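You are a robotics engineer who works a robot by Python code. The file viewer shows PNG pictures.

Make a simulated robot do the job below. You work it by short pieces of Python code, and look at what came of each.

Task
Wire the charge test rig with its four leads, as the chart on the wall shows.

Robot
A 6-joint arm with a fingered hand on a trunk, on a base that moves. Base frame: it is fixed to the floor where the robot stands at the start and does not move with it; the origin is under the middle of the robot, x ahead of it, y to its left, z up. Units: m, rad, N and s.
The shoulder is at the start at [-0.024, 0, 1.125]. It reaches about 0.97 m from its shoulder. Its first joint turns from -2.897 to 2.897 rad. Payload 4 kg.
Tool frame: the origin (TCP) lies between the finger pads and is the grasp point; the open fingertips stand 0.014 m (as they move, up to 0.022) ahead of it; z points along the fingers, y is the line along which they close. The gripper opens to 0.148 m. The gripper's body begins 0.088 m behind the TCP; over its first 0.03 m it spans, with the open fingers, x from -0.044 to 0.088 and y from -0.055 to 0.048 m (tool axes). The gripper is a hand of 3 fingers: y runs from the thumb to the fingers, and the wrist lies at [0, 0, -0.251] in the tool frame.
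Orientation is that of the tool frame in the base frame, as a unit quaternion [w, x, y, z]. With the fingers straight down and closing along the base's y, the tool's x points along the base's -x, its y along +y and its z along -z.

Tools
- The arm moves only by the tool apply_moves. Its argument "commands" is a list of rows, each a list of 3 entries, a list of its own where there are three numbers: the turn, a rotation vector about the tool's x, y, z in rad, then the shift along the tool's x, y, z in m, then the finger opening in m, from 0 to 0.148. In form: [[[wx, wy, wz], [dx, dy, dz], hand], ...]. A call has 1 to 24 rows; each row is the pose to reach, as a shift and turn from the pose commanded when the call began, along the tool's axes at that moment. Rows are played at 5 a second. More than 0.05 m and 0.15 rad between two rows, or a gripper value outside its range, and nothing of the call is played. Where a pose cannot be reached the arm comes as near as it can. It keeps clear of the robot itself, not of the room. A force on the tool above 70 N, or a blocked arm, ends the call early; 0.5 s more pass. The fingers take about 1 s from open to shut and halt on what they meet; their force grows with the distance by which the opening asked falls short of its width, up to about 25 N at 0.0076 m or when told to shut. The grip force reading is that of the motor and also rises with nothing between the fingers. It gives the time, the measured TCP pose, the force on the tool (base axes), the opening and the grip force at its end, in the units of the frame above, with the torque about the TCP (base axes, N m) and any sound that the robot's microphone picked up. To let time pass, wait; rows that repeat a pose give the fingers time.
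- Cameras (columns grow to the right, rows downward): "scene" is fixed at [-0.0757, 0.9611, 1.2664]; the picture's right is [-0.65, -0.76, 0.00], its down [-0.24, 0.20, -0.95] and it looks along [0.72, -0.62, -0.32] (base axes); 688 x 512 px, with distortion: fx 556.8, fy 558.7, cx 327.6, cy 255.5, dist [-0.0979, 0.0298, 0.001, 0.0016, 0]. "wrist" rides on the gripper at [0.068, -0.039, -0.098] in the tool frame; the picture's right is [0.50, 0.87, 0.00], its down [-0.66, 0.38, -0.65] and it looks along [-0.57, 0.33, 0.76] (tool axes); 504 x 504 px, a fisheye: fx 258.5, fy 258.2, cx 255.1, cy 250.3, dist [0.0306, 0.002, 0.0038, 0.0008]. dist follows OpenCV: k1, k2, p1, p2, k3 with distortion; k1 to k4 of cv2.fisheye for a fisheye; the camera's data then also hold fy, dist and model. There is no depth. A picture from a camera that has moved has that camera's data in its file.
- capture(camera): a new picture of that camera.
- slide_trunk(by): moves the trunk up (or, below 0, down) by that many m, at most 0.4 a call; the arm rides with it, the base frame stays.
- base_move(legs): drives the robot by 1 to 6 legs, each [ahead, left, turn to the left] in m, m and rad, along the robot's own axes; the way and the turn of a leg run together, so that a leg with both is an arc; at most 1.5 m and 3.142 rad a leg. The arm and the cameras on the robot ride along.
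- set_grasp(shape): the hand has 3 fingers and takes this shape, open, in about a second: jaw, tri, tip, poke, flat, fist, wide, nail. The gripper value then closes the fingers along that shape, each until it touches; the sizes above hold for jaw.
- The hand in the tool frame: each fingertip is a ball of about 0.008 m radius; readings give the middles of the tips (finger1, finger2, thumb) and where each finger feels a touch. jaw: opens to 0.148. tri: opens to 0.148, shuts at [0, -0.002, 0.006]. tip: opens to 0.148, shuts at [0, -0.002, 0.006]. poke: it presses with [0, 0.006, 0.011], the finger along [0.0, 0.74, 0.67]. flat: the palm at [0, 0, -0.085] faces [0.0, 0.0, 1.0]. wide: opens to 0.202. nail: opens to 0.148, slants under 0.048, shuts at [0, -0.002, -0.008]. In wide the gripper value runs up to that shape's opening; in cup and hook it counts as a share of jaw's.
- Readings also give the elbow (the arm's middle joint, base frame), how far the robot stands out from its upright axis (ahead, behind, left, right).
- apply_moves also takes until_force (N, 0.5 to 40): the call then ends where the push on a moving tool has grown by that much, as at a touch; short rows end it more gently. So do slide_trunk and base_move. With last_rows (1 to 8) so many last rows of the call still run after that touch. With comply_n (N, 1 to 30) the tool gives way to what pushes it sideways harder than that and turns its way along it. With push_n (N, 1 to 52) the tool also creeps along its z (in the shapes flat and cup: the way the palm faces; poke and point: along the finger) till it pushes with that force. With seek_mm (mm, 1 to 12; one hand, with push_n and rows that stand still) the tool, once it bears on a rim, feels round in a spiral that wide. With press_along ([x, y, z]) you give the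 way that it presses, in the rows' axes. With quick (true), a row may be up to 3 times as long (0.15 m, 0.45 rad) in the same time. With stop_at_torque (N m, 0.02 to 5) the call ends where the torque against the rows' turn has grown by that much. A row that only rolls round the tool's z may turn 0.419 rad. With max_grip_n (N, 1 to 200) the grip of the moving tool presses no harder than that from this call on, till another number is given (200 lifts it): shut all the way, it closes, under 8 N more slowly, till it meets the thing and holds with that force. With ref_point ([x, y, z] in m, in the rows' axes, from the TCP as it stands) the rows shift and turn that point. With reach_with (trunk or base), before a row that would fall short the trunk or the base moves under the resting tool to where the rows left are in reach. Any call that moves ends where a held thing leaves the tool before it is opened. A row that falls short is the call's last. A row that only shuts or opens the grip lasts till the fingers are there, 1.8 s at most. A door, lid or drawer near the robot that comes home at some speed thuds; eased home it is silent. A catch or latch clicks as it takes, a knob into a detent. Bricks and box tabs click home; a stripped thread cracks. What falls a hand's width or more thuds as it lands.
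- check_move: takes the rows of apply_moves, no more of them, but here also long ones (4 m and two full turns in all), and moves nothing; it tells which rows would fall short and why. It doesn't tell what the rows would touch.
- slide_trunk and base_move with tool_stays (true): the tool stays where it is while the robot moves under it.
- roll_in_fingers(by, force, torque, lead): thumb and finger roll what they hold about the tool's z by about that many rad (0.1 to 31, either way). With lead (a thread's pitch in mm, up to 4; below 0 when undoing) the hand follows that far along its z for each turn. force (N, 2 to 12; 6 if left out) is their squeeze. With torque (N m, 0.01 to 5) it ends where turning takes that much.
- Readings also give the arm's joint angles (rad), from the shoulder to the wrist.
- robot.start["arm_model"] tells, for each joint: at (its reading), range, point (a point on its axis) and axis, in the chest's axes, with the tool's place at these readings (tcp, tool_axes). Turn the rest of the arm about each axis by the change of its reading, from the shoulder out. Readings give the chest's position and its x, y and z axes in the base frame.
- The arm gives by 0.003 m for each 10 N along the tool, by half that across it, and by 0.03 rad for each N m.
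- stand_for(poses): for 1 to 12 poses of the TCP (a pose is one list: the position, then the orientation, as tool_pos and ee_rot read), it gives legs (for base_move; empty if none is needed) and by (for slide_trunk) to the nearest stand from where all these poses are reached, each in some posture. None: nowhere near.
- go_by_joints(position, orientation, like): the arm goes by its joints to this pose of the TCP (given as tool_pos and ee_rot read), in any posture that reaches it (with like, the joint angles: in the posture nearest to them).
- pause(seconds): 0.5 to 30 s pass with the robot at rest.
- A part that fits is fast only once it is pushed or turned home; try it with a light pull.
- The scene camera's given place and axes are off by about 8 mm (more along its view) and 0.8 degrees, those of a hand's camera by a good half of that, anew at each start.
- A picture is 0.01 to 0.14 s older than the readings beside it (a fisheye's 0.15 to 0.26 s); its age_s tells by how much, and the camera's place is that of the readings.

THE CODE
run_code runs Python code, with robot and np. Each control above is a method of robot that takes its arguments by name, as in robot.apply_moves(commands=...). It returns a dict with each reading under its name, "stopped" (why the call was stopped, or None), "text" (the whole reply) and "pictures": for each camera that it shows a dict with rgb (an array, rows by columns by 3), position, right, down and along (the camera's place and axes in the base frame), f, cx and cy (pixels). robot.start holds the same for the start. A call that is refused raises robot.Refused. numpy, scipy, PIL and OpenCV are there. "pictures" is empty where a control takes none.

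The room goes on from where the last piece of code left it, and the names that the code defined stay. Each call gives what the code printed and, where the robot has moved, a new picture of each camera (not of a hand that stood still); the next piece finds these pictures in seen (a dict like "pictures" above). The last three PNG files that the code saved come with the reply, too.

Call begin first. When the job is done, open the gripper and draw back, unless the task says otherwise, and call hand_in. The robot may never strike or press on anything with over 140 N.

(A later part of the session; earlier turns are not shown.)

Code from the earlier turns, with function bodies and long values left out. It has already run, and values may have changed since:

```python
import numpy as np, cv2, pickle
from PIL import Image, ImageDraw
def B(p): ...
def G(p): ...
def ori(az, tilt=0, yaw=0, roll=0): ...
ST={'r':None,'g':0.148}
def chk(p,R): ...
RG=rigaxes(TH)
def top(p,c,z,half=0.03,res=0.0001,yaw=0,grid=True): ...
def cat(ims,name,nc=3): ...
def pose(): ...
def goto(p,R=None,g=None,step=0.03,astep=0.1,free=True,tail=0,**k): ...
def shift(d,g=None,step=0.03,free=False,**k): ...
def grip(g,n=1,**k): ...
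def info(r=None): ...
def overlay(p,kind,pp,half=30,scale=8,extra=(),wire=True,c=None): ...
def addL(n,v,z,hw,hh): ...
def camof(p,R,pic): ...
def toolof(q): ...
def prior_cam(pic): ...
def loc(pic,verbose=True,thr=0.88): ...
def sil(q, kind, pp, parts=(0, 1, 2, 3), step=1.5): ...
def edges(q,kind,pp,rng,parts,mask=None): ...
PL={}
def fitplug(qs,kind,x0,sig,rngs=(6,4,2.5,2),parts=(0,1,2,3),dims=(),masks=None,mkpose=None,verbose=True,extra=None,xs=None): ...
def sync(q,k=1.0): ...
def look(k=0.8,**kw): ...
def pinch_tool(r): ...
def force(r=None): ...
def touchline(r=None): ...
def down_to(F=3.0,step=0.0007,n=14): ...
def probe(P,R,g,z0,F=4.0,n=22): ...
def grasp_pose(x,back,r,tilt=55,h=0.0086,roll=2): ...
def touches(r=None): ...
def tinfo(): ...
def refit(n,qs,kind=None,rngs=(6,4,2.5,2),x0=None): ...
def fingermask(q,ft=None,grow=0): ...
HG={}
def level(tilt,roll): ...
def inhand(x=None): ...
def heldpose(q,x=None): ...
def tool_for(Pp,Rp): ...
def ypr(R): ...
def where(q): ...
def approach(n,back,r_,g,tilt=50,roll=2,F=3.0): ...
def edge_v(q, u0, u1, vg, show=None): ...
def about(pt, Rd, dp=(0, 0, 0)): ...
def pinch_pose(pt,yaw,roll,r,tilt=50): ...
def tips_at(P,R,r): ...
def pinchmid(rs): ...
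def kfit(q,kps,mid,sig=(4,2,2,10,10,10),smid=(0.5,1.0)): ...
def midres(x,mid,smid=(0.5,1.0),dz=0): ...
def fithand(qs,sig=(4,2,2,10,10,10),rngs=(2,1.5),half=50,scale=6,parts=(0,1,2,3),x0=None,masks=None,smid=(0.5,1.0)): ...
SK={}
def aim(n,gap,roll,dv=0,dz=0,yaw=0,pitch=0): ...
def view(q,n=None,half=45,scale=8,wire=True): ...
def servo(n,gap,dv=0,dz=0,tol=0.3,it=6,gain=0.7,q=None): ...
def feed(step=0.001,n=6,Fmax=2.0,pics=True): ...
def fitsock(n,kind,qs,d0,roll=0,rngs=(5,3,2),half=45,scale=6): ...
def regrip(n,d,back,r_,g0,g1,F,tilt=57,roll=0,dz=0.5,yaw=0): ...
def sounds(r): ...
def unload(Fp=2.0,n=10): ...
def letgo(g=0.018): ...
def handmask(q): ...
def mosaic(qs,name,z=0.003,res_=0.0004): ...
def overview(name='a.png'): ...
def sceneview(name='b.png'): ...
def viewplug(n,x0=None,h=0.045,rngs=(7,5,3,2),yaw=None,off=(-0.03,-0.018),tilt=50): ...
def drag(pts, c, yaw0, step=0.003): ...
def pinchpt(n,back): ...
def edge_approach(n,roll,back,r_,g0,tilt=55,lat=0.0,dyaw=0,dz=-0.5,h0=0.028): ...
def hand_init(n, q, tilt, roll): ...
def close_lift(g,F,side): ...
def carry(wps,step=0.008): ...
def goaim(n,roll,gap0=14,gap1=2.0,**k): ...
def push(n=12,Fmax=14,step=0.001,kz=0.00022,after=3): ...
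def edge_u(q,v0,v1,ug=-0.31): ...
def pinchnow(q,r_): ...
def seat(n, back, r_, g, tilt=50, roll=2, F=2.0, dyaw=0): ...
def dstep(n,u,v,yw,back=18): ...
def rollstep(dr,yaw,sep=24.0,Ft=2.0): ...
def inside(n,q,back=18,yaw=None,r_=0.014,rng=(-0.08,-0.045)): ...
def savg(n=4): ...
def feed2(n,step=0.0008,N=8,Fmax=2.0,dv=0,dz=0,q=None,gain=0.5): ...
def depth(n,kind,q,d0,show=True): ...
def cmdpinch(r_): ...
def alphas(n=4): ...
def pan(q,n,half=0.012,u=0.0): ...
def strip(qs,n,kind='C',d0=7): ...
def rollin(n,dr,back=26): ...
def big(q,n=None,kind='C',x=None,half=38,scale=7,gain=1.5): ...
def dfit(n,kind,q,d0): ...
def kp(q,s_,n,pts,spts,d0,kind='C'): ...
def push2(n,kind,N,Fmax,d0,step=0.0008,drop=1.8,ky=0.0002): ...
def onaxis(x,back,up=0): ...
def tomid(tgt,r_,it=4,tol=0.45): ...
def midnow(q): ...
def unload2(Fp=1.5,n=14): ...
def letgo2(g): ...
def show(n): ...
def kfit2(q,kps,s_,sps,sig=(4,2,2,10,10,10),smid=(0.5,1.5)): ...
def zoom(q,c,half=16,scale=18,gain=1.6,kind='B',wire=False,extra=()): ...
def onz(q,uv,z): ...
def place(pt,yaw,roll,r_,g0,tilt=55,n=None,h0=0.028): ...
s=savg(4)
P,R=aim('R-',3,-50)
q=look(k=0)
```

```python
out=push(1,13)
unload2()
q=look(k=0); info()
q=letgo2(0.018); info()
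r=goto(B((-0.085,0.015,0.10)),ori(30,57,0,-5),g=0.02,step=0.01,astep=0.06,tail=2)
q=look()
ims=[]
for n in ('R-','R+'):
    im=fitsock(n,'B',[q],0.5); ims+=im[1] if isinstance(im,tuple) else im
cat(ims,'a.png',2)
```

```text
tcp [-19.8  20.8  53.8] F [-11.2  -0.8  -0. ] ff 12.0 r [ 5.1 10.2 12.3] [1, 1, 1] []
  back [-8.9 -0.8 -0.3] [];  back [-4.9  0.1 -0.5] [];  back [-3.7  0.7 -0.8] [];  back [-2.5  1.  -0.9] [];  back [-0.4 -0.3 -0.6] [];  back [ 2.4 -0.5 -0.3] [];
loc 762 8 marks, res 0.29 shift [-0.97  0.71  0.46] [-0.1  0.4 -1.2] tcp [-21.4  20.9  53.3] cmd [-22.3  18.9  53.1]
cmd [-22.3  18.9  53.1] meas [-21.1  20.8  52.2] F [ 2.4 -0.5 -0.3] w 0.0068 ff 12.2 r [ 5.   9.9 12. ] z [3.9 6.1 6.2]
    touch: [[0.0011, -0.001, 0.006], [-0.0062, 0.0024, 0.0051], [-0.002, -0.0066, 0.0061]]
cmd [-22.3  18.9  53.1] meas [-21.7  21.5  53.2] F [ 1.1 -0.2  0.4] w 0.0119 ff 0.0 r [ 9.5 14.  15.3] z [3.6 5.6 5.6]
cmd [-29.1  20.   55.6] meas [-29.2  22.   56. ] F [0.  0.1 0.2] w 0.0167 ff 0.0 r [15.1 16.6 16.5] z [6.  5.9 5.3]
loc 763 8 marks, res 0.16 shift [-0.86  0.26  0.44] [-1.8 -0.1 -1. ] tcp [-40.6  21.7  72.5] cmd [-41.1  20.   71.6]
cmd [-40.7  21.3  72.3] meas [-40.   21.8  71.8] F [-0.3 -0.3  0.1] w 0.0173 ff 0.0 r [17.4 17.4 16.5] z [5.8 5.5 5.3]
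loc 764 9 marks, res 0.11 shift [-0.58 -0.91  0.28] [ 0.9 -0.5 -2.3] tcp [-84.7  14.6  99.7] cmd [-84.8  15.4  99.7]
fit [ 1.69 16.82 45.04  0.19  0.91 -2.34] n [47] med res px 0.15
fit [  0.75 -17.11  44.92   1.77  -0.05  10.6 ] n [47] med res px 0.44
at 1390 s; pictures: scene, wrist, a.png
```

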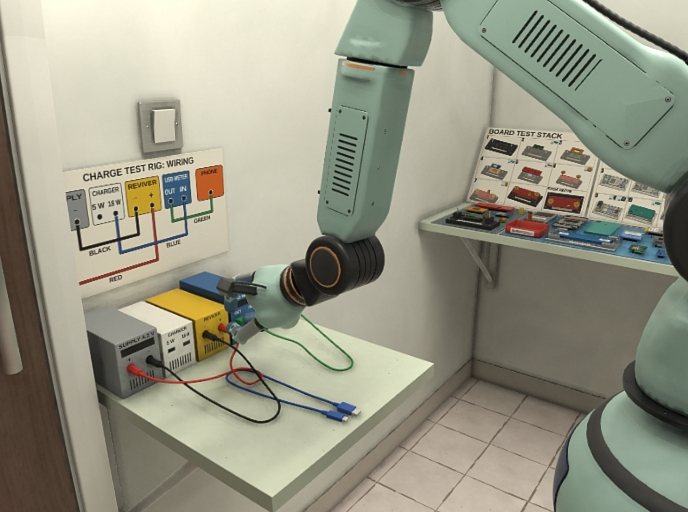

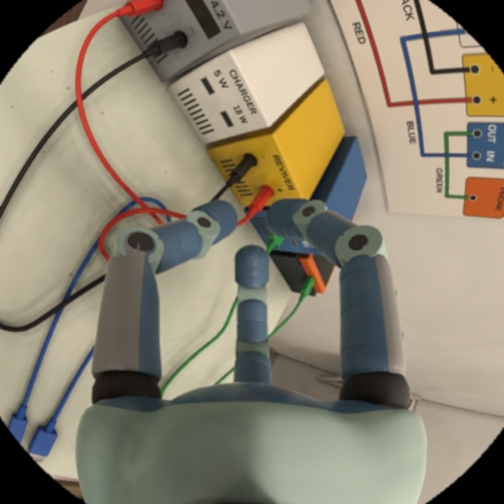

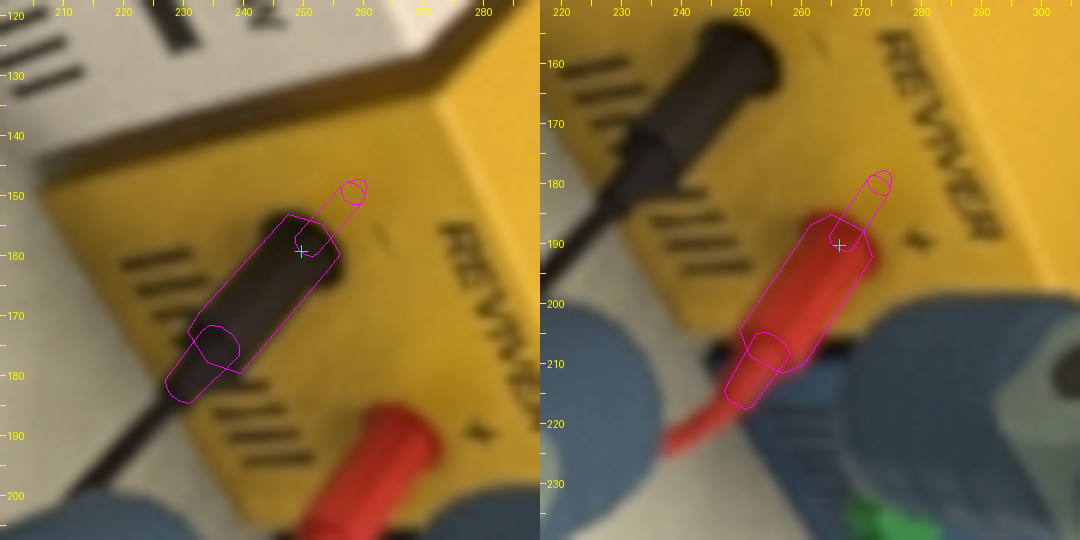

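```python
r=goto(B((-0.2,-0.06,0.13)),ori(30,45,0,0),g=0.02,step=0.02,astep=0.08,tail=2)
qa=look()
r=goto(B((-0.32,-0.06,0.10)),ori(30,45,0,0),g=0.02,step=0.02,astep=0.08,tail=2)
qb=look()
s=savg(2)
Image.fromarray(s['rgb'][260:500,70:450]).resize((1140,720),Image.BICUBIC).save('b.png')
ims=refit('bA',[qb],x0=[-288,-1,4.2,-179,0,0],rngs=(7,5,3,2))+refit('bC',[qb],x0=[-288,22,3.6,-172,0,0],rngs=(7,5,3,2))
cat(ims,'c.png',2)
cat([top(qa,(-0.16,0.03),0.002,half=0.17,res=0.0005),top(qb,(-0.16,0.03),0.002,half=0.17,res=0.0005)],'a.png',2)
```

```text
loc 765 8 marks, res 0.09 shift [-0.27  0.05 -0.45] [ 1.3  0.9 -0.6] tcp [-200.7  -60.   129.6] cmd [-200.1  -59.5  130. ]
['out of reach, approached as far as the arm can: row 2 (row 2: joint 3 at its end (1 is at the shoulder); short by 0.006 m and 0.0 rad)']
loc 766 7 marks, res 0.10 shift [-1.17 -0.99 -0.18] [-0.5  0.9 -1.6] tcp [-229.4  -59.9  121.7] cmd [-228.2  -57.8  121.7]
fit [-287.85   -1.94    4.2  -177.35   -0.02   -0.04] n [84] med res px 0.41
fit [-285.95   19.94    3.61 -170.53   -0.01    0.04] n [75] med res px 0.34
at 1393 s; pictures: scene, wrist, b.png, c.png, a.png
```

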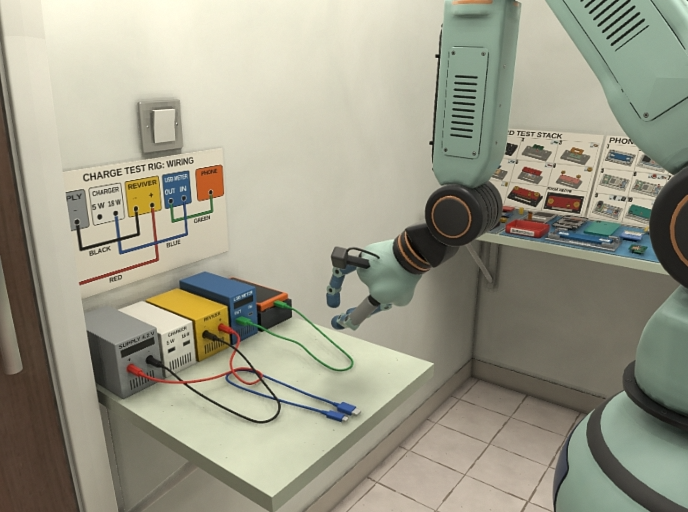

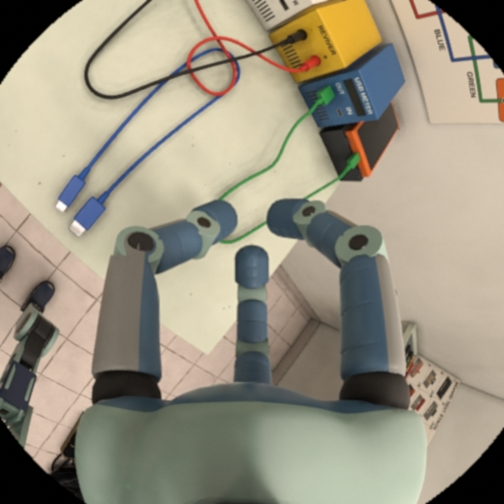

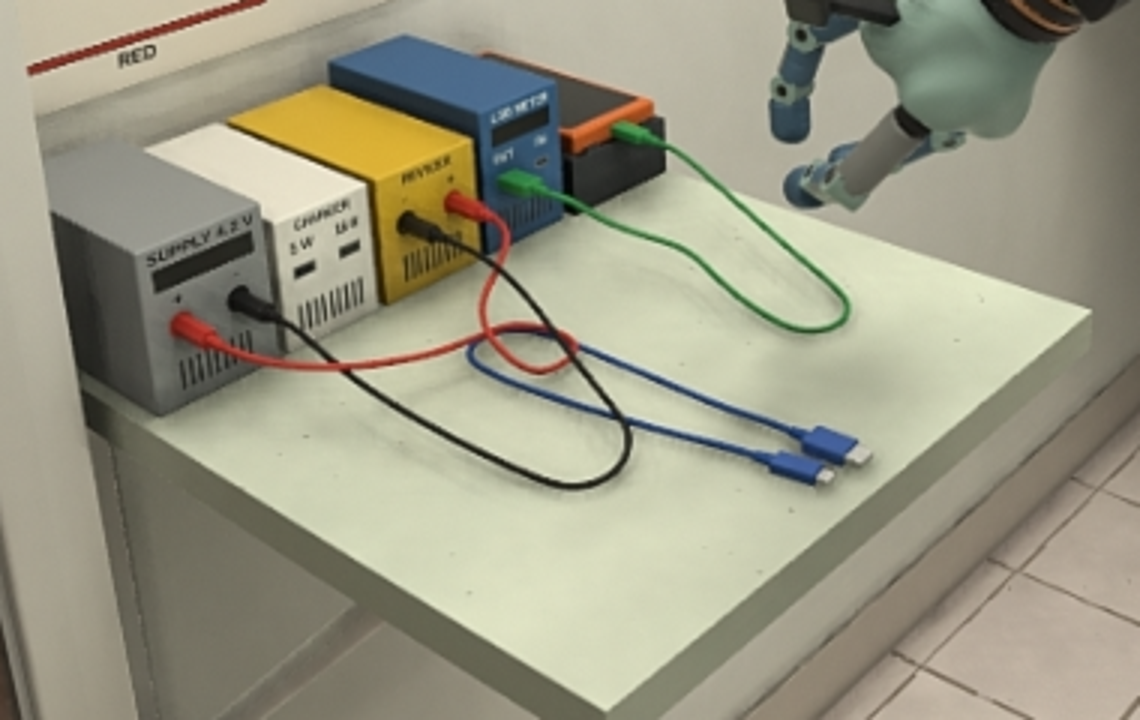

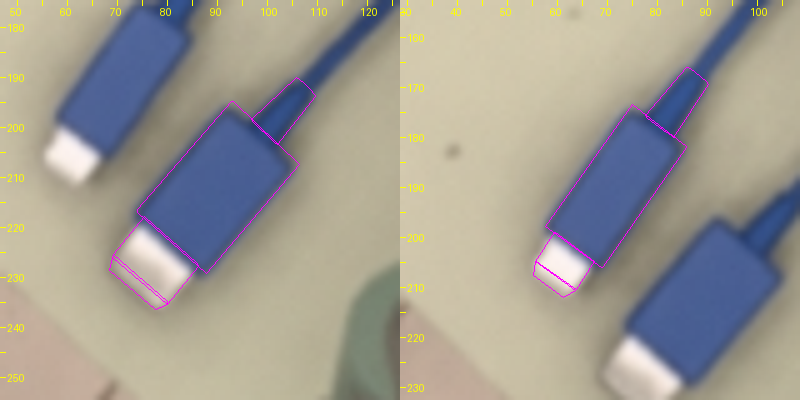

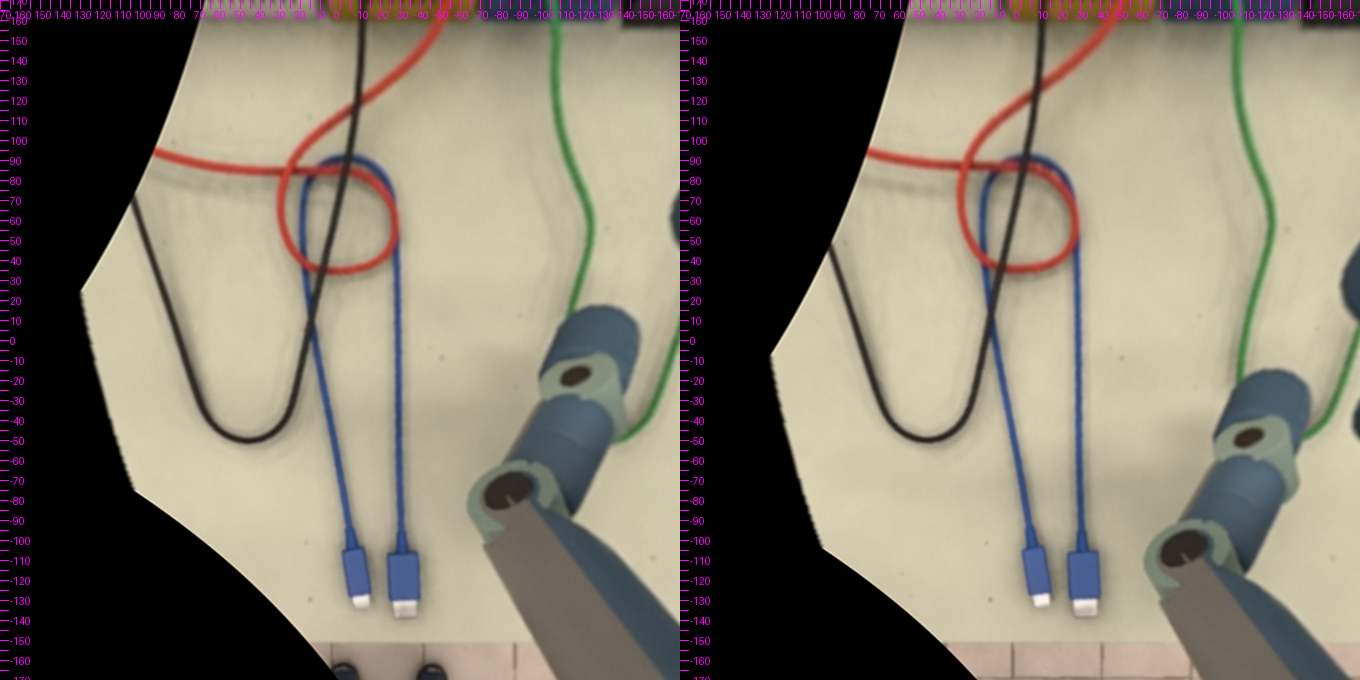

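```python
for n in ['rollstep','alphas','cmdpinch','about','down_to']: show(n)
for pt,yw in [((-276.5,-2,16),-90),((-278,-40,16),-75),((-282,-80,16),-55),((-288,-110,16),-35)]:
    P,R=pinch_pose(pt,yw,0,0.009,tilt=35); print(chk(P,R))
```

```text
rollstep (dr, yaw, sep=24.0, Ft=2.0) tips + NULL call0 =>ft, ft; 1 [] ft 2 [] + 2 / =>c; pose + NULL call0 unpack_sequence =>p, R; np .array + NULL|self ST 'r' [] 'fingertips' [] call1 =>f; G + NULL p, R f 1 [] f 2 [] + @ 2 / + call1 =>c; np .arcsin + NULL|self np .clip + NULL|self RG .T R @ f 2 [] f 1 [] - @ 2 [] np .linalg .norm + NULL|self f 2 [] f 1 [] - call1 / -1 1 call3 call1 =>rl; sep unary_negative 2000 / np .sin + NULL|self abs + NULL rl np .radians + NULL|self dr call1 + call1 call1 np .sin + NULL|self abs + NULL rl call1 call1 - * np .clip + NULL|self force + NULL call0 2 [] Ft - 0.00025 * -0.0004 0.0008 call3 + =>dz; about + NULL c Rz + NULL yaw call1 Rx + NULL dr call1 @ Rz + NULL yaw unary_negative call1 @ 0 0 dz tuple3 call3 unpack_sequence =>P, Rn; goto + NULL P, Rn 0.002 0.025 3 False ('step', 'astep', 'tail', 'free') call6 =>r; print + NULL 'roll %.1f' np .degrees + NULL|self rl call1 dr + % 'F' force + NULL call0 .round + NULL|self 1 call1 'ff' r 'finger_force' [] np .array + NULL|self r 'fingertips' [] call1 ER * .sum + NULL|self 1 call1 1000 * .round + NULL|self 1 call1 call6 ; tinfo + NULL call0 ; look + NULL 0 False ('k', 'verbose') call2 return_value 

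alphas (n=4) list0 =>A; range + NULL n call1 get_iter for_iter:to L6 =>i; upd + NULL robot .pause + NULL|self 0.5 ('seconds',) call1 call1 =>r; touches + NULL call0 =>t; np .array + NULL|self r 'fingertips' [] call1 =>f; pose + NULL call0 1 [] =>R; A .append + NULL|self range + NULL 3 call1 get_iter k swap list0 swap get_iter for_iter:to L5 =>k, t; k [] pop_jump_if_not_none:to L3 np .full + NULL|self 3 np .nan call2 jump_forward:to L4 t, k [] f, k [] - R .T @ RG @ 1000 * list_append jump_backward:to L2 end_for ; swap =>k; call1 ; jump_backward:to L1 end_for ; np .nanmean + NULL|self A 0 call2 =>A; print + NULL '   contacts' A .round + NULL|self 1 call1 .tolist + NULL|self call0 'right up %.0f thumb down %.0f' np .degrees + NULL|self np .arctan2 + NULL|self A (1, 2) [] abs + NULL A (1, 1) [] call1 call2 call1 np .degrees + NULL|self np .arctan2 + NULL|self A (2, 2) [] unary_negative abs + NULL A (2, 1) [] call1 call2 call1 tuple2 % 'F' force + NULL call0 .round + NULL|self 1 call1 call5 ; return_const:None swap ; swap =>k; reraise 

cmdpinch (r_) pose + NULL call0 unpack_sequence =>p, R; G + NULL p, R pinch_tool + NULL r_ call1 @ + call1 1000 * return_value 

about (pt, Rd, dp=(0, 0, 0)) pose + NULL call0 unpack_sequence =>p, R; RG Rd @ RG .T @ =>M; B + NULL pt call1 =>c, c; M, p c - @ + RG np .array + NULL|self dp float call2 @ + M, R @ tuple2 return_value 

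down_to (F=3.0, step=0.0007, n=14) range + NULL n call1 get_iter for_iter:to L3 =>i; shift + NULL 0 0 step unary_negative tuple3 3 ('tail',) call2 =>r; force + NULL call0 2 [] F compare_op:bool(>) pop_jump_if_true:to L2 r 'stopped' [] to_bool pop_jump_if_true:to L2 jump_backward:to L1 ; jump_forward:to L4 end_for ; info + NULL call0 ; r return_value 

every row is in reach
fingertips at the last pose, as now bent (base frame): [[0.443, 0.478, 0.85], [0.423, 0.497, 0.834], [0.454, 0.504, 0.834]]
every row is in reach
fingertips at the last pose, as now bent (base frame): [[0.454, 0.443, 0.85], [0.43, 0.456, 0.834], [0.458, 0.47, 0.834]]
every row is in reach
fingertips at the last pose, as now bent (base frame): [[0.464, 0.407, 0.85], [0.436, 0.411, 0.834], [0.458, 0.433, 0.834]]
every row is in reach
fingertips at the last pose, as now bent (base frame): [[0.467, 0.381, 0.85], [0.44, 0.376, 0.834], [0.453, 0.404, 0.834]]
at 1393 s; pictures: scene, wrist
```

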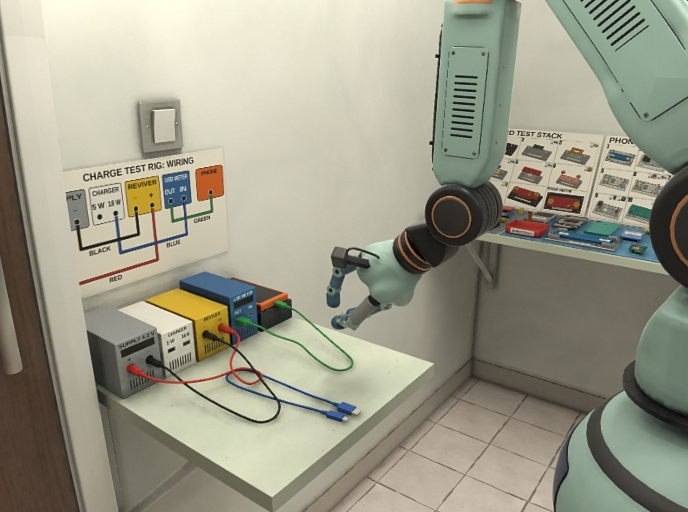

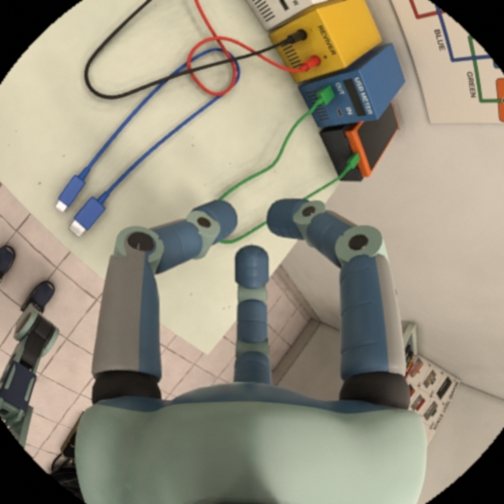

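```python
P,R=pinch_pose((-276.5,25,50),-90,1,0.009,tilt=35)
r=goto(B((-0.24,-0.03,0.11)),ori(30,40,-40,0),g=0.004,step=0.02,astep=0.1,tail=0)
r=goto(P,R,g=0.004,step=0.02,astep=0.1,tail=2)
q=look(k=0.5); ims=refit('bA',[q],rngs=(7,5,3,2))+refit('bC',[q],rngs=(7,5,3,2))
c=pinchpt('bA',11.5); print(c)
P,R=pinch_pose((c[0],c[1],23),-90,1,0.01,tilt=35)
r=goto(P,R,step=0.006,tail=2,free=False); q=look(k=0,verbose=False); ims+=refit('bA',[q],rngs=(3,2)); tinfo(); info()
cat(ims,'a.png',3)
```

```text
loc 769 0 marks, res 0.00 shift [0. 0. 0.] [0. 0. 0.] tcp [-278.3   22.7   58.9] cmd [-277.1   24.5   57.9]
fit [-289.46   -2.23    4.2  -177.02   -0.01    0.  ] n [66] med res px 0.18
fit [-287.23   19.51    3.61 -169.8    -0.      0.  ] n [34] med res px 0.12
[-277.9717   -1.634 ]
fit [-290.24   -3.48    4.2  -177.12    0.     -0.  ] n [25] med res px 0.28
   tips [[-275.7, -13.9, 31.9], [-283.8, -1.8, 23.9], [-267.0, -0.9, 23.5]] contacts (rig axes, from tip) [None, None, None]
cmd [-278.1   -2.3   30.8] meas [-275.7   -1.9   30.9] F [ 0.   0.4 -0.2] w 0.0041 ff 0.0 r [10.4  9.2 10. ] z [6.  5.6 5.6]
at 1400 s; pictures: scene, wrist, a.png
```

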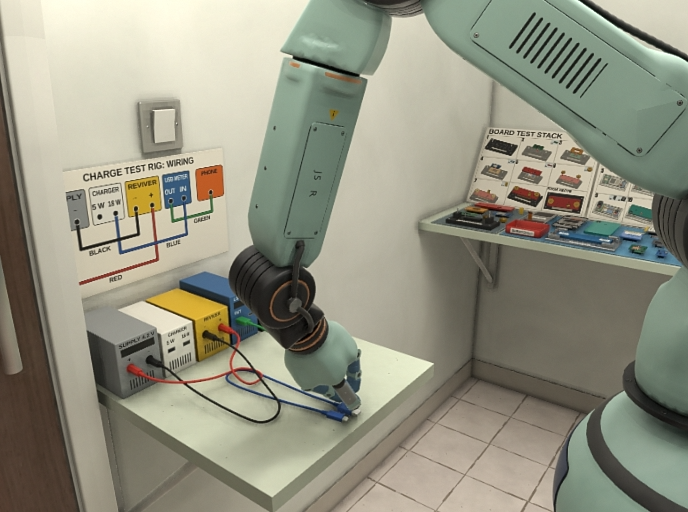

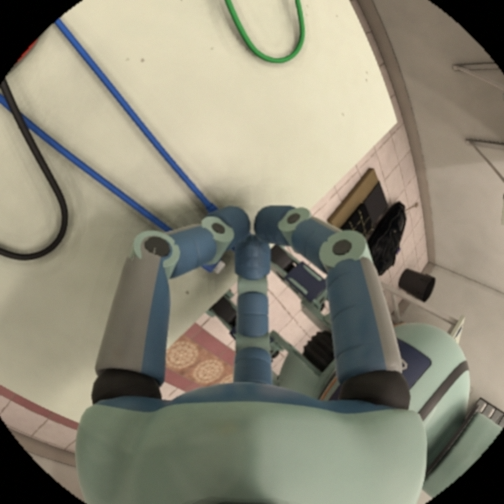

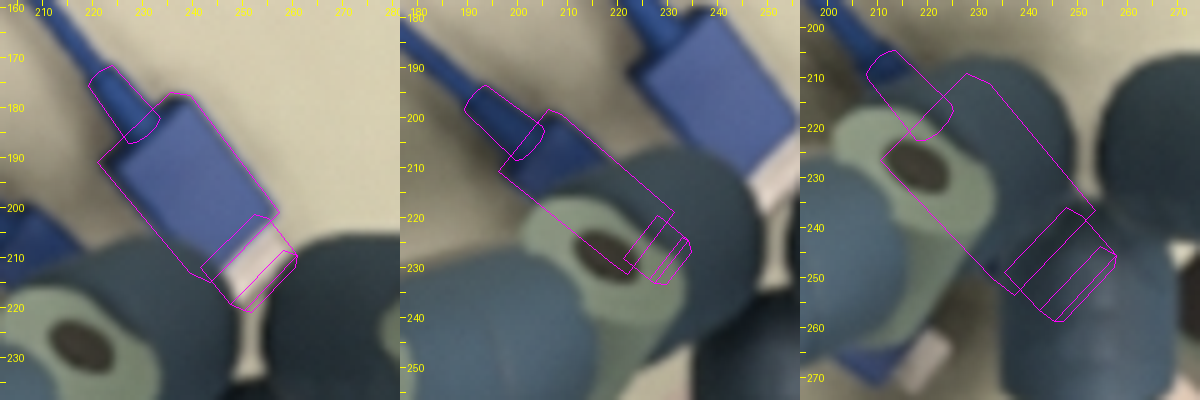

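```python
r=shift((-0.0008,-0.001,-0.003),tail=2)
down_to(2.5); tinfo()
DR={'c':cmdpinch(0.01)[:2],'y':-90}; print(DR)
def pdrag(u,v,y,Ft=2.5,n=1):
    c0=DR['c'].copy(); y0=DR['y']
    for i in range(1,n+1):
        t=i/n; c=c0+(np.array([u,v])-c0)*t; yy=y0+(y-y0)*t
        r=drag([(round(float(c[0]),1),round(float(c[1]),1),round(float(yy),1))],DR['c'],DR['y']); DR.update(c=c.round(1),y=round(float(yy),1))
        if r['stopped']: return r
        e=force()[2]-Ft
        if abs(e)>1.0: shift((0,0,float(np.clip(e*0.0003,-0.0007,0.001))),tail=1)
    return r
r=pdrag(-279,-25,-82,n=2)
q=look(k=0,verbose=False); tinfo()
cat([zoom(q,(235,225),half=60,scale=5,gain=1.2)],'a.png',1)
```

```text
cmd [-278.9   -3.3   25. ] meas [-276.7   -0.7   25.4] F [ 1.2 -0.2  3. ] w 0.0038 ff 0.0 r [10.4  9.2  8.6] z [6.  5.6 6. ]
    touch: [-, -, [-0.0048, -0.0098, 0.0149]]
   tips [[-276.6, -12.6, 26.4], [-284.8, -0.6, 18.4], [-268.9, -0.9, 18.4]] contacts (rig axes, from tip) [None, None, [-1.5, -0.8, -10.3]]
{'c': array([-278.7717,   -2.634 ]), 'y': -90}
drag (-278.9, -13.8, -86.0) F [1.7 0.3 0.1] ff 0.1 [10.4  9.1 10.6] [0, 0, 0]
drag (-279.0, -25.0, -82.0) F [ 0.2  0.4 -0.3] ff 0.1 [10.4  9.1  9.6] [0, 0, 0]
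   tips [[-274.5, -36.0, 23.7], [-284.1, -25.2, 15.7], [-267.6, -23.0, 14.9]] contacts (rig axes, from tip) [None, None, None]
at 1408 s; pictures: scene, wrist, a.png
```

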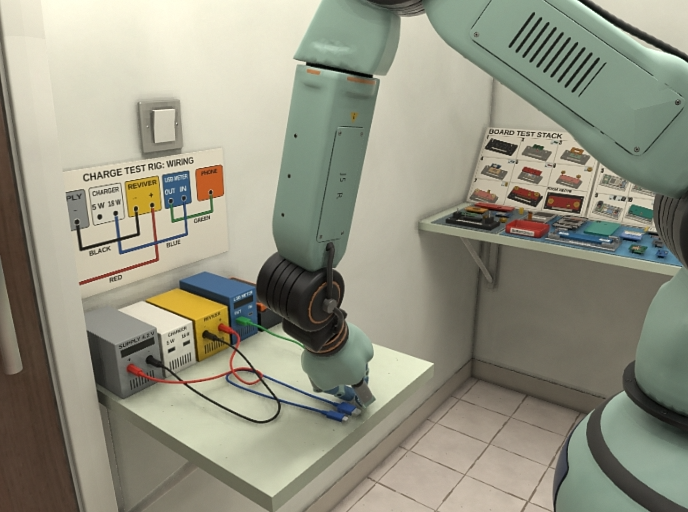

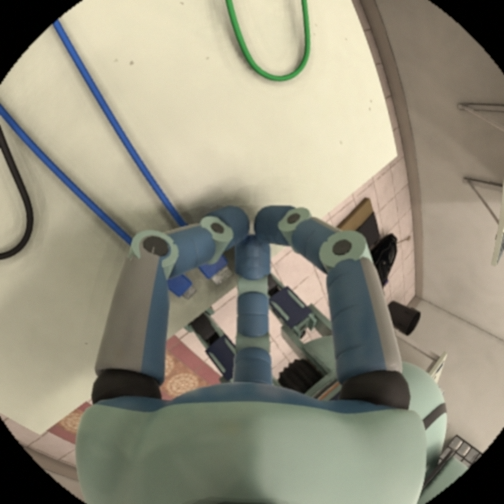

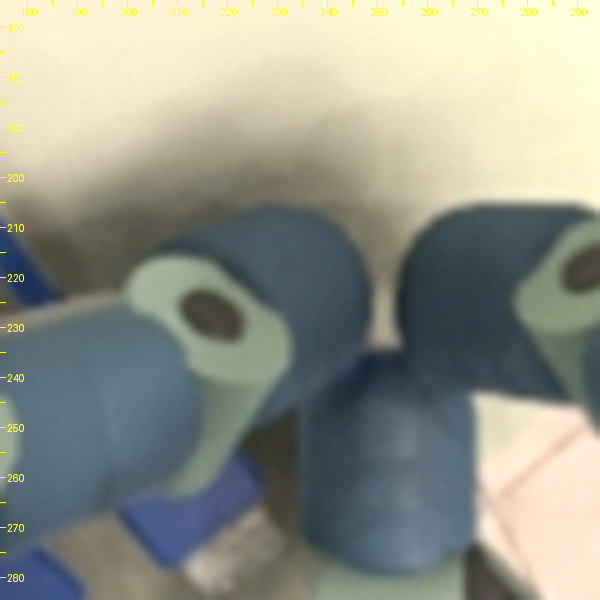

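```python
r=shift((0,0,0.02),step=0.008,tail=1)
def thumb_pose(pt,yaw,roll,g,tilt):
    R=ori(30,tilt,yaw,roll); r_=0.008+g/2
    P0=B((0,0,0)); t=tips_at(P0,R,r_)[2]
    return B((np.array(pt)-t)/1000),R
P,R=thumb_pose((-248,30,45),-90,0,0.07,22); print(chk(P,R)); print(tips_at(P,R,0.043).round(1))
r=goto(P,R,g=0.07,step=0.015,astep=0.08,tail=3)
q=look(k=0.5); ims=refit('bA',[q],rngs=(7,5,3,2))+refit('bC',[q],rngs=(7,5,3,2)); tinfo(); print(ST['r']['joint_angles'] if 'joint_angles' in ST['r'] else ST['r'].keys())
cat(ims,'a.png',2)
```

```text
every row is in reach
fingertips at the last pose, as now bent (base frame): [[0.432, 0.499, 0.876], [0.421, 0.511, 0.871], [0.437, 0.515, 0.871]]
[[-285.2  -29.8   69.2]
 [-322.5   30.    45. ]
 [-248.    30.    45. ]]
loc 772 0 marks, res 0.00 shift [0. 0. 0.] [0. 0. 0.] tcp [-283.7   12.    58.3] cmd [-284.4   12.5   58.4]
fit [-288.65   -2.71    4.23 -177.44   -0.02   -0.05] n [92] med res px 0.40
fit [-286.44   19.37    3.63 -170.99   -0.      0.03] n [70] med res px 0.28
   tips [[-281.5, -29.9, 68.1], [-319.2, 30.9, 45.1], [-244.5, 30.2, 44.1]] contacts (rig axes, from tip) [None, None, None]
dict_keys(['stopped', 'text', 't', 'tool_pos', 'ee_rot', 'wrist_force', 'mean force', 'moment', 'gripper_width', 'finger_force', 'shape', 'fingertips', 'joint angles', 'elbow', "joints allow a turn about the tool's z of", 'trunk travel left (down, up)', 'robot x, y, heading', 'stands out', 'chest position', 'chest axes', 'pictures'])
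at 1411 s; pictures: scene, wrist, a.png
```

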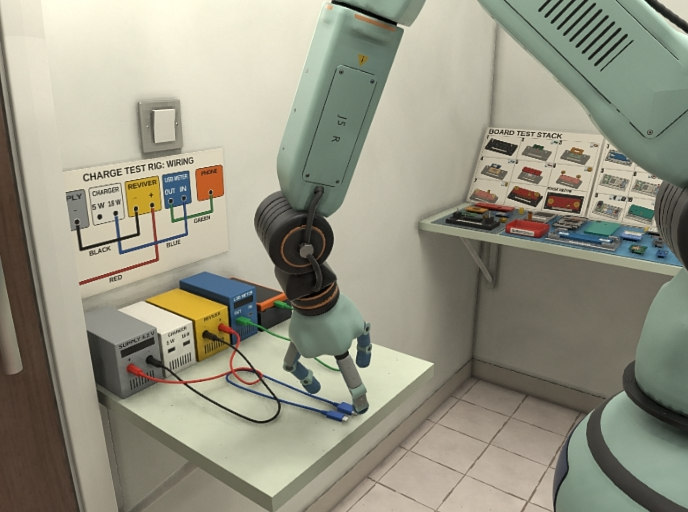

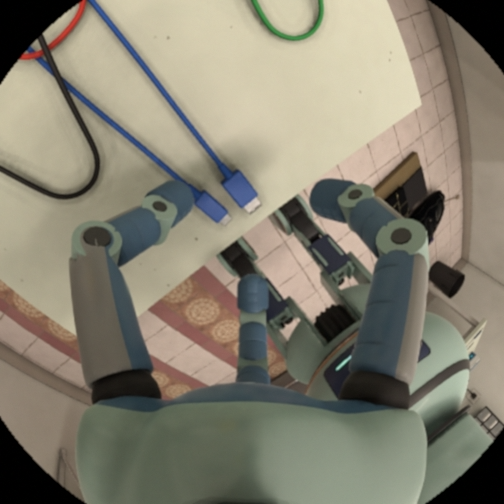

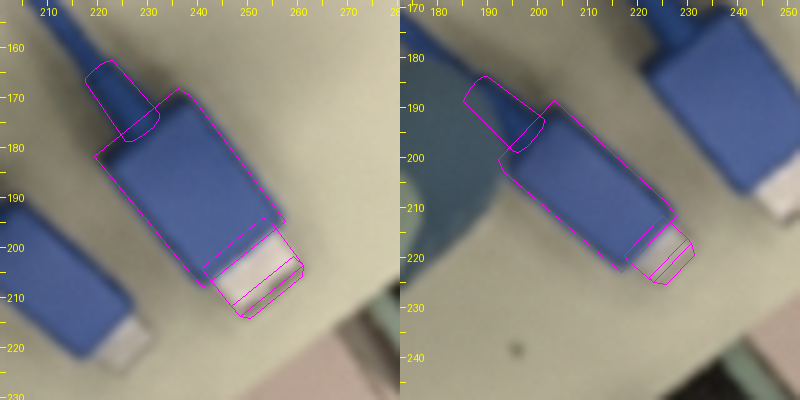

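```python
def thumbnow(q):
    f=np.array(q['r']['fingertips']); p,R=toolof(q); return G(p+R@f[2])*1000
P,R=thumb_pose((-253,11.5,20),-90,0,0.07,22)
r=goto(P,R,step=0.008,tail=2,free=False)
q=look(k=0,verbose=False); refit('bA',[q],rngs=(4,3,2)); t=thumbnow(q); tg=pinchpt('bA',35.5)+[0,12.7]; print(t,tg)
r=shift(((tg[0]-t[0])/1000,(tg[1]-t[1])/1000,-0.006),step=0.003,tail=2)
down_to(1.0,step=0.0008); tinfo()
r=shift((0,0,0.0008),tail=1)
ims=[]
for d in [(0,-0.012,0),(0.001,-0.018,0),(0.004,-0.022,0)]:
    r=shift(d,step=0.003,tail=2); info()
    q=look(k=0,verbose=False); ims.append(top(q,(-0.27,-0.02),0.004,half=0.06,res=0.0003))
tinfo()
cat(ims,'a.png',3)
```

```text
fit [-287.7    -1.73    4.24 -177.24   -0.05    0.07] n [112] med res px 0.42
[-252.9289   12.6302   20.1832] [-252.2432   12.6784]
cmd [-289.6   -6.1   22.8] meas [-289.6   -3.9   23.5] F [0.4 0.2 2.5] w 0.0693 ff 0.1 r [43.4 42.5 43.6] z [6.9 5.2 6.1]
    touch: [-, -, [-0.005, -0.0462, 0.0139]]
   tips [[-288.8, -46.7, 33.2], [-326.1, 14.3, 10.4], [-251.4, 13.6, 10.1]] contacts (rig axes, from tip) [None, None, [-0.5, 2.7, -9.5]]
cmd [-289.6  -18.1   23.6] meas [-288.2  -16.5   22.9] F [-0.   0.7  2. ] w 0.0697 ff 0.0 r [43.4 42.5 43.6] z [6.9 5.2 6.1]
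    touch: [-, -, [-0.0046, -0.0474, 0.0142]]
cmd [-288.6  -36.1   23.6] meas [-288.3  -34.1   22.6] F [0.1 0.8 2.4] w 0.0698 ff 0.0 r [43.4 42.5 43.6] z [6.9 5.2 6.1]
    touch: [-, -, [-0.0053, -0.0475, 0.0133]]
cmd [-284.6  -58.1   23.6] meas [-282.8  -57.6   23.2] F [ 0.2 -0.1  0.9] w 0.07 ff 0.0 r [43.4 42.5 43.6] z [6.9 5.2 6.1]
    touch: [-, -, [-0.005, -0.0472, 0.0134]]
   tips [[-281.9, -100.4, 33.1], [-319.4, -39.5, 10.2], [-244.7, -40.2, 9.7]] contacts (rig axes, from tip) [None, None, [0.4, 3.4, -9.2]]
at 1424 s; pictures: scene, wrist, a.png
```

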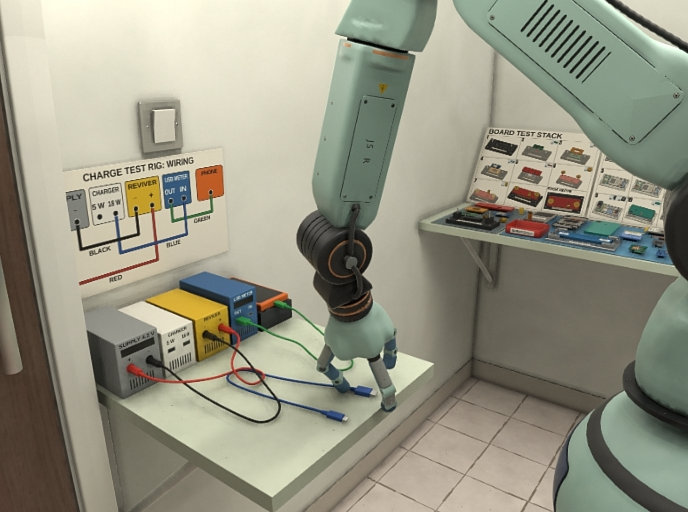

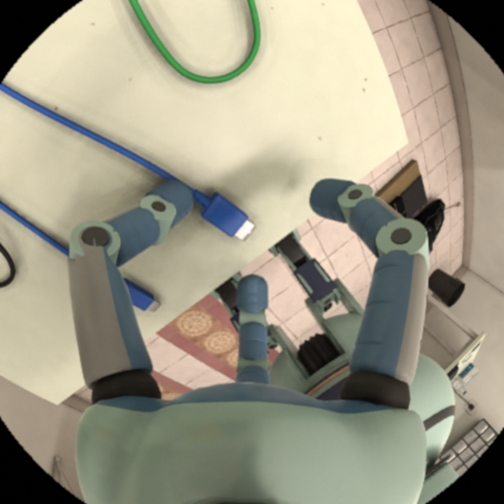

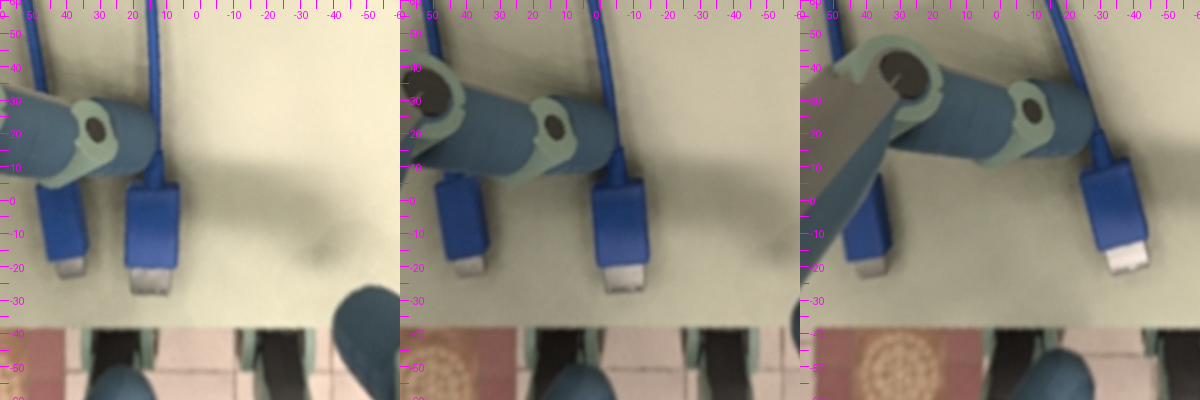

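```python
r=shift((0,0,0.0005),tail=0)
r=shift((0.0,-0.028,0),step=0.003,tail=2); info()
r=shift((0,0.004,0.03),step=0.006,tail=2)
q=look(k=0,verbose=False)
t=top(q,(-0.27,-0.06),0.004,half=0.06,res=0.0002)
ims=refit('bA',[q],x0=[-277,-88,4.2,-155,0,0],rngs=(9,7,5,3,2))
cat([t],'b.png',1); cat(ims,'a.png',1)
P,R=pinch_pose((-260,-80,30),-145,2,0.016,tilt=45); print(chk(P,R))
```

```text
cmd [-284.6  -86.1   24.1] meas [-284.1  -85.3   23.3] F [ 0.  -0.2  0.5] w 0.0701 ff 0.0 r [43.4 42.5 43.6] z [6.9 5.2 6.1]
fit [-279.21  -86.32    4.21 -159.51   -0.03    0.03] n [99] med res px 0.42
every row is in reach
fingertips at the last pose, as now bent (base frame): [[0.446, 0.4, 0.885], [0.451, 0.457, 0.839], [0.505, 0.406, 0.841]]
at 1429 s; pictures: scene, wrist, b.png, a.png
```

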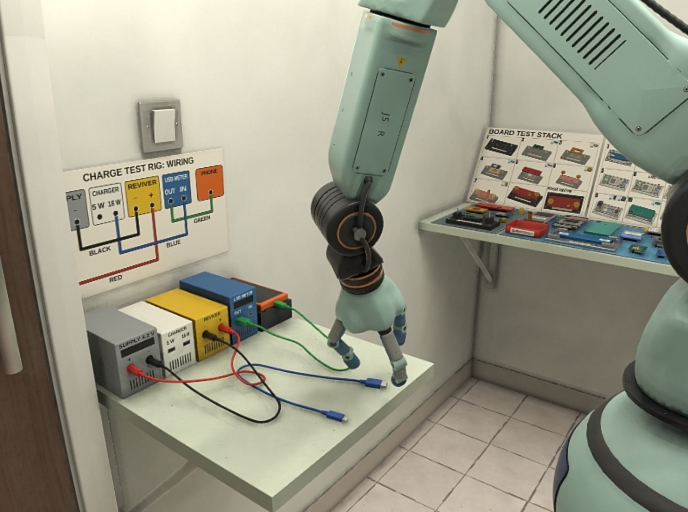

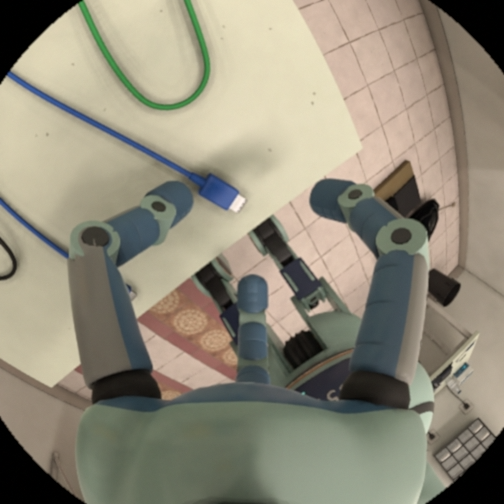

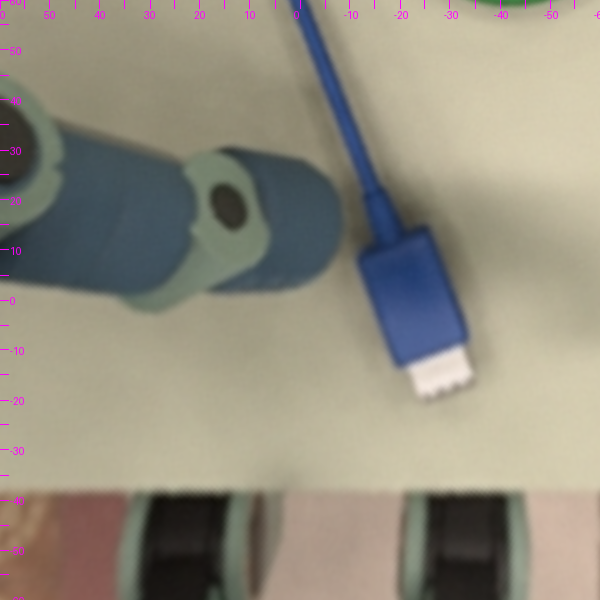

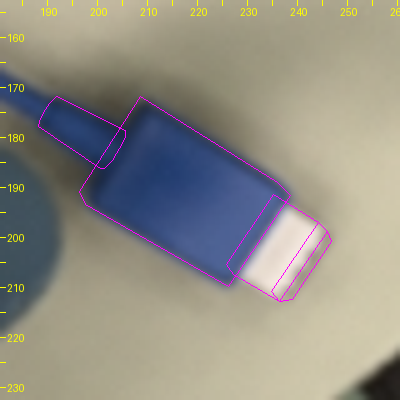

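```python
c=pinchpt('bA',17)
for yw in (-145,-150,-155,-159):
    P,R=pinch_pose((c[0],c[1],9),yw,2,0.016,tilt=42); print(yw,chk(P,R).split('\n')[0])
P,R=pinch_pose((c[0]+10,c[1]+10,45),-120,2,0.016,tilt=42)
r=goto(P,R,g=0.026,step=0.015,astep=0.08,tail=0); print(np.round(r['joint angles'],2))
P,R=pinch_pose((c[0]+12,c[1]+14,35),-145,2,0.016,tilt=42)
r=goto(P,R,g=0.026,step=0.015,astep=0.08,tail=2); print(np.round(r['joint angles'],2))
q=look(k=0.5); ims=refit('bA',[q],rngs=(7,5,3,2)); cat(ims,'a.png',1)
```

```text
-145 every row is in reach
-150 every row is in reach
-155 every row is in reach
-159 every row is in reach
[-0.2   0.85  0.    1.74  2.49 -1.08  0.7 ]
[-0.1   0.95  0.    1.52  2.76 -1.27  0.79]
loc 778 0 marks, res 0.00 shift [0. 0. 0.] [0. 0. 0.] tcp [-253.   -67.1   45.3] cmd [-252.9  -67.    44.6]
fit [-277.73  -85.13    4.19 -160.09   -0.01    0.  ] n [59] med res px 0.18
at 1433 s; pictures: scene, wrist, a.png
```

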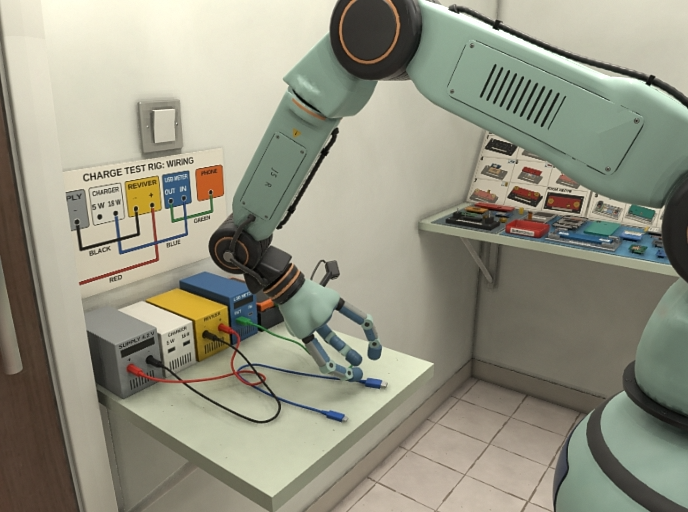

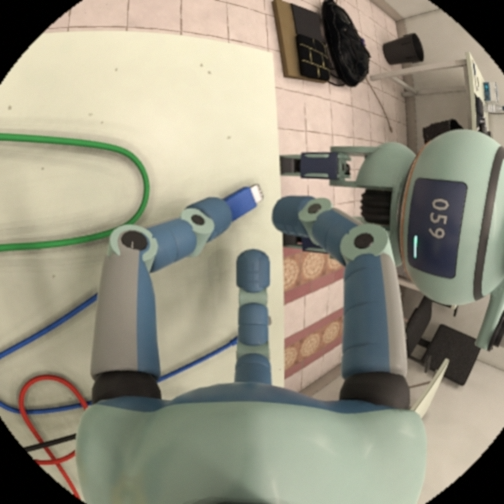

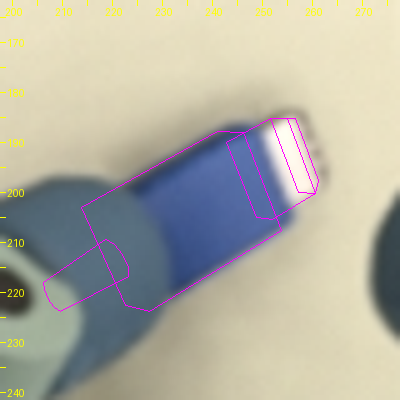

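```python
PL['bA'][0]-=1
q,ims=seat('bA',17,0.016,0.026,tilt=42,dyaw=7,F=1.5); print(np.round(ST['r']['joint angles'],2))
cat(ims,'a.png',1)
```

```text
fit [-280.06  -86.45    4.16 -158.85   -0.01    0.  ] n [79] med res px 0.25
fit [-279.92  -86.73    4.15 -158.78   -0.02    0.  ] n [89] med res px 0.16
   err [ 1.1 -0.1]
cmd [-265.7  -81.1   19. ] meas [-264.6  -80.1   21.2] F [-0.6 -0.7  1.9] w 0.027 ff 0.1 r [20.6 21.2 21.6] z [6.  5.8 6.3]
    touch: [-, -, [-0.0049, -0.0221, 0.0152]]
   tips [[-281.5, -89.5, 30.5], [-269.5, -62.4, 9.2], [-251.9, -94.5, 9.4]] contacts (rig axes, from tip) [None, None, [-3.4, -0.4, -9.1]]
fit [-280.03  -86.31    4.15 -159.     -0.01    0.  ] n [91] med res px 0.19
   err [-0.2  0.5]
[-0.05  1.    0.    1.51  2.8  -1.24  0.84]
at 1439 s; pictures: scene, wrist, a.png
```

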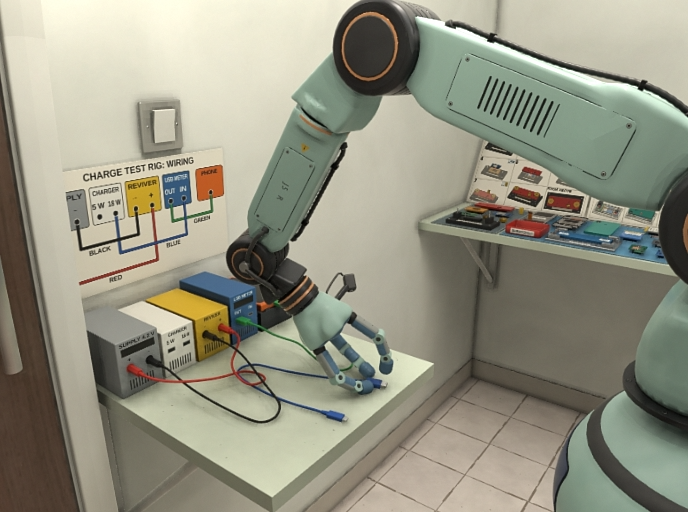

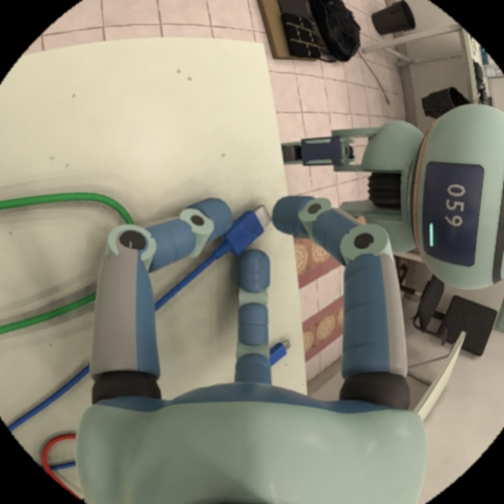

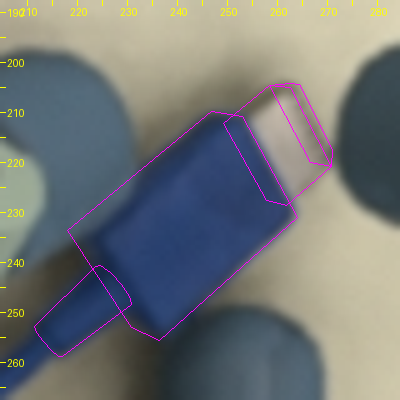

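```python
r=grip(0.006,7,max_grip_n=2.0); info(); tinfo()
DR={'c':cmdpinch(0.016)[:2],'y':ypr(pose()[1]@ori(30,42,0,2).T@RG)[0]}; print(DR)
q=look(k=0,verbose=False); ims=refit('bA',[q],rngs=(3,2))
q,im=dstep('bA',-272,-92,-135,back=17); ims+=im
q,im=dstep('bA',-283,-105,-117,back=17); ims+=im
cat(ims,'a.png',3)
```

```text
cmd [-265.7  -81.1   19. ] meas [-264.4  -79.9   21.3] F [-0.  0.  1.] w 0.0139 ff 2.1 r [12.4 16.3 10.9] z [3.9 5.6 5.3]
    touch: [-, [-0.0123, 0.0036, 0.007], [-0.0047, -0.0107, 0.009]]
   tips [[-274.9, -85.6, 26.7], [-269.3, -66.6, 11.5], [-259.4, -88.3, 14.1]] contacts (rig axes, from tip) [None, [2.4, -4.6, -1.6], [-0.6, 2.4, -5.5]]
{'c': array([-263.8183,  -80.4881]), 'y': np.float64(-151.79683925451837)}
fit [-281.21  -85.89    4.21 -162.76   -0.01   -0.  ] n [44] med res px 0.60
drag (-272, -92, -135) F [1.4 0.  3.3] ff 2.3 [12.4 15.3 10.2] [0, 1, 1]
fit [-285.45 -100.08    4.18 -143.81   -0.      0.  ] n [52] med res px 0.34
   tips [[-279.3, -99.0, 25.7], [-279.5, -79.8, 11.9], [-264.3, -96.7, 13.4]] contacts (rig axes, from tip) [None, [3.9, -4.0, -2.8], [-0.5, 1.8, -7.1]]
   shoulder from pinch [16.8 -0.8] lag -8.8
drag (-283, -105, -117) F [0.8 1.3 2.9] ff 1.6 [12.4 14.7 10.2] [0, 1, 1]
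fit [-293.4  -118.63    4.16 -126.25    0.      0.  ] n [50] med res px 0.48
   tips [[-288.9, -115.2, 26.2], [-294.3, -97.6, 11.7], [-275.3, -108.4, 13.9]] contacts (rig axes, from tip) [None, [4.2, -2.7, -1.7], [-1.0, -0.3, -5.8]]
   shoulder from pinch [17.  -0.6] lag -9.3
at 1444 s; pictures: scene, wrist, a.png
```

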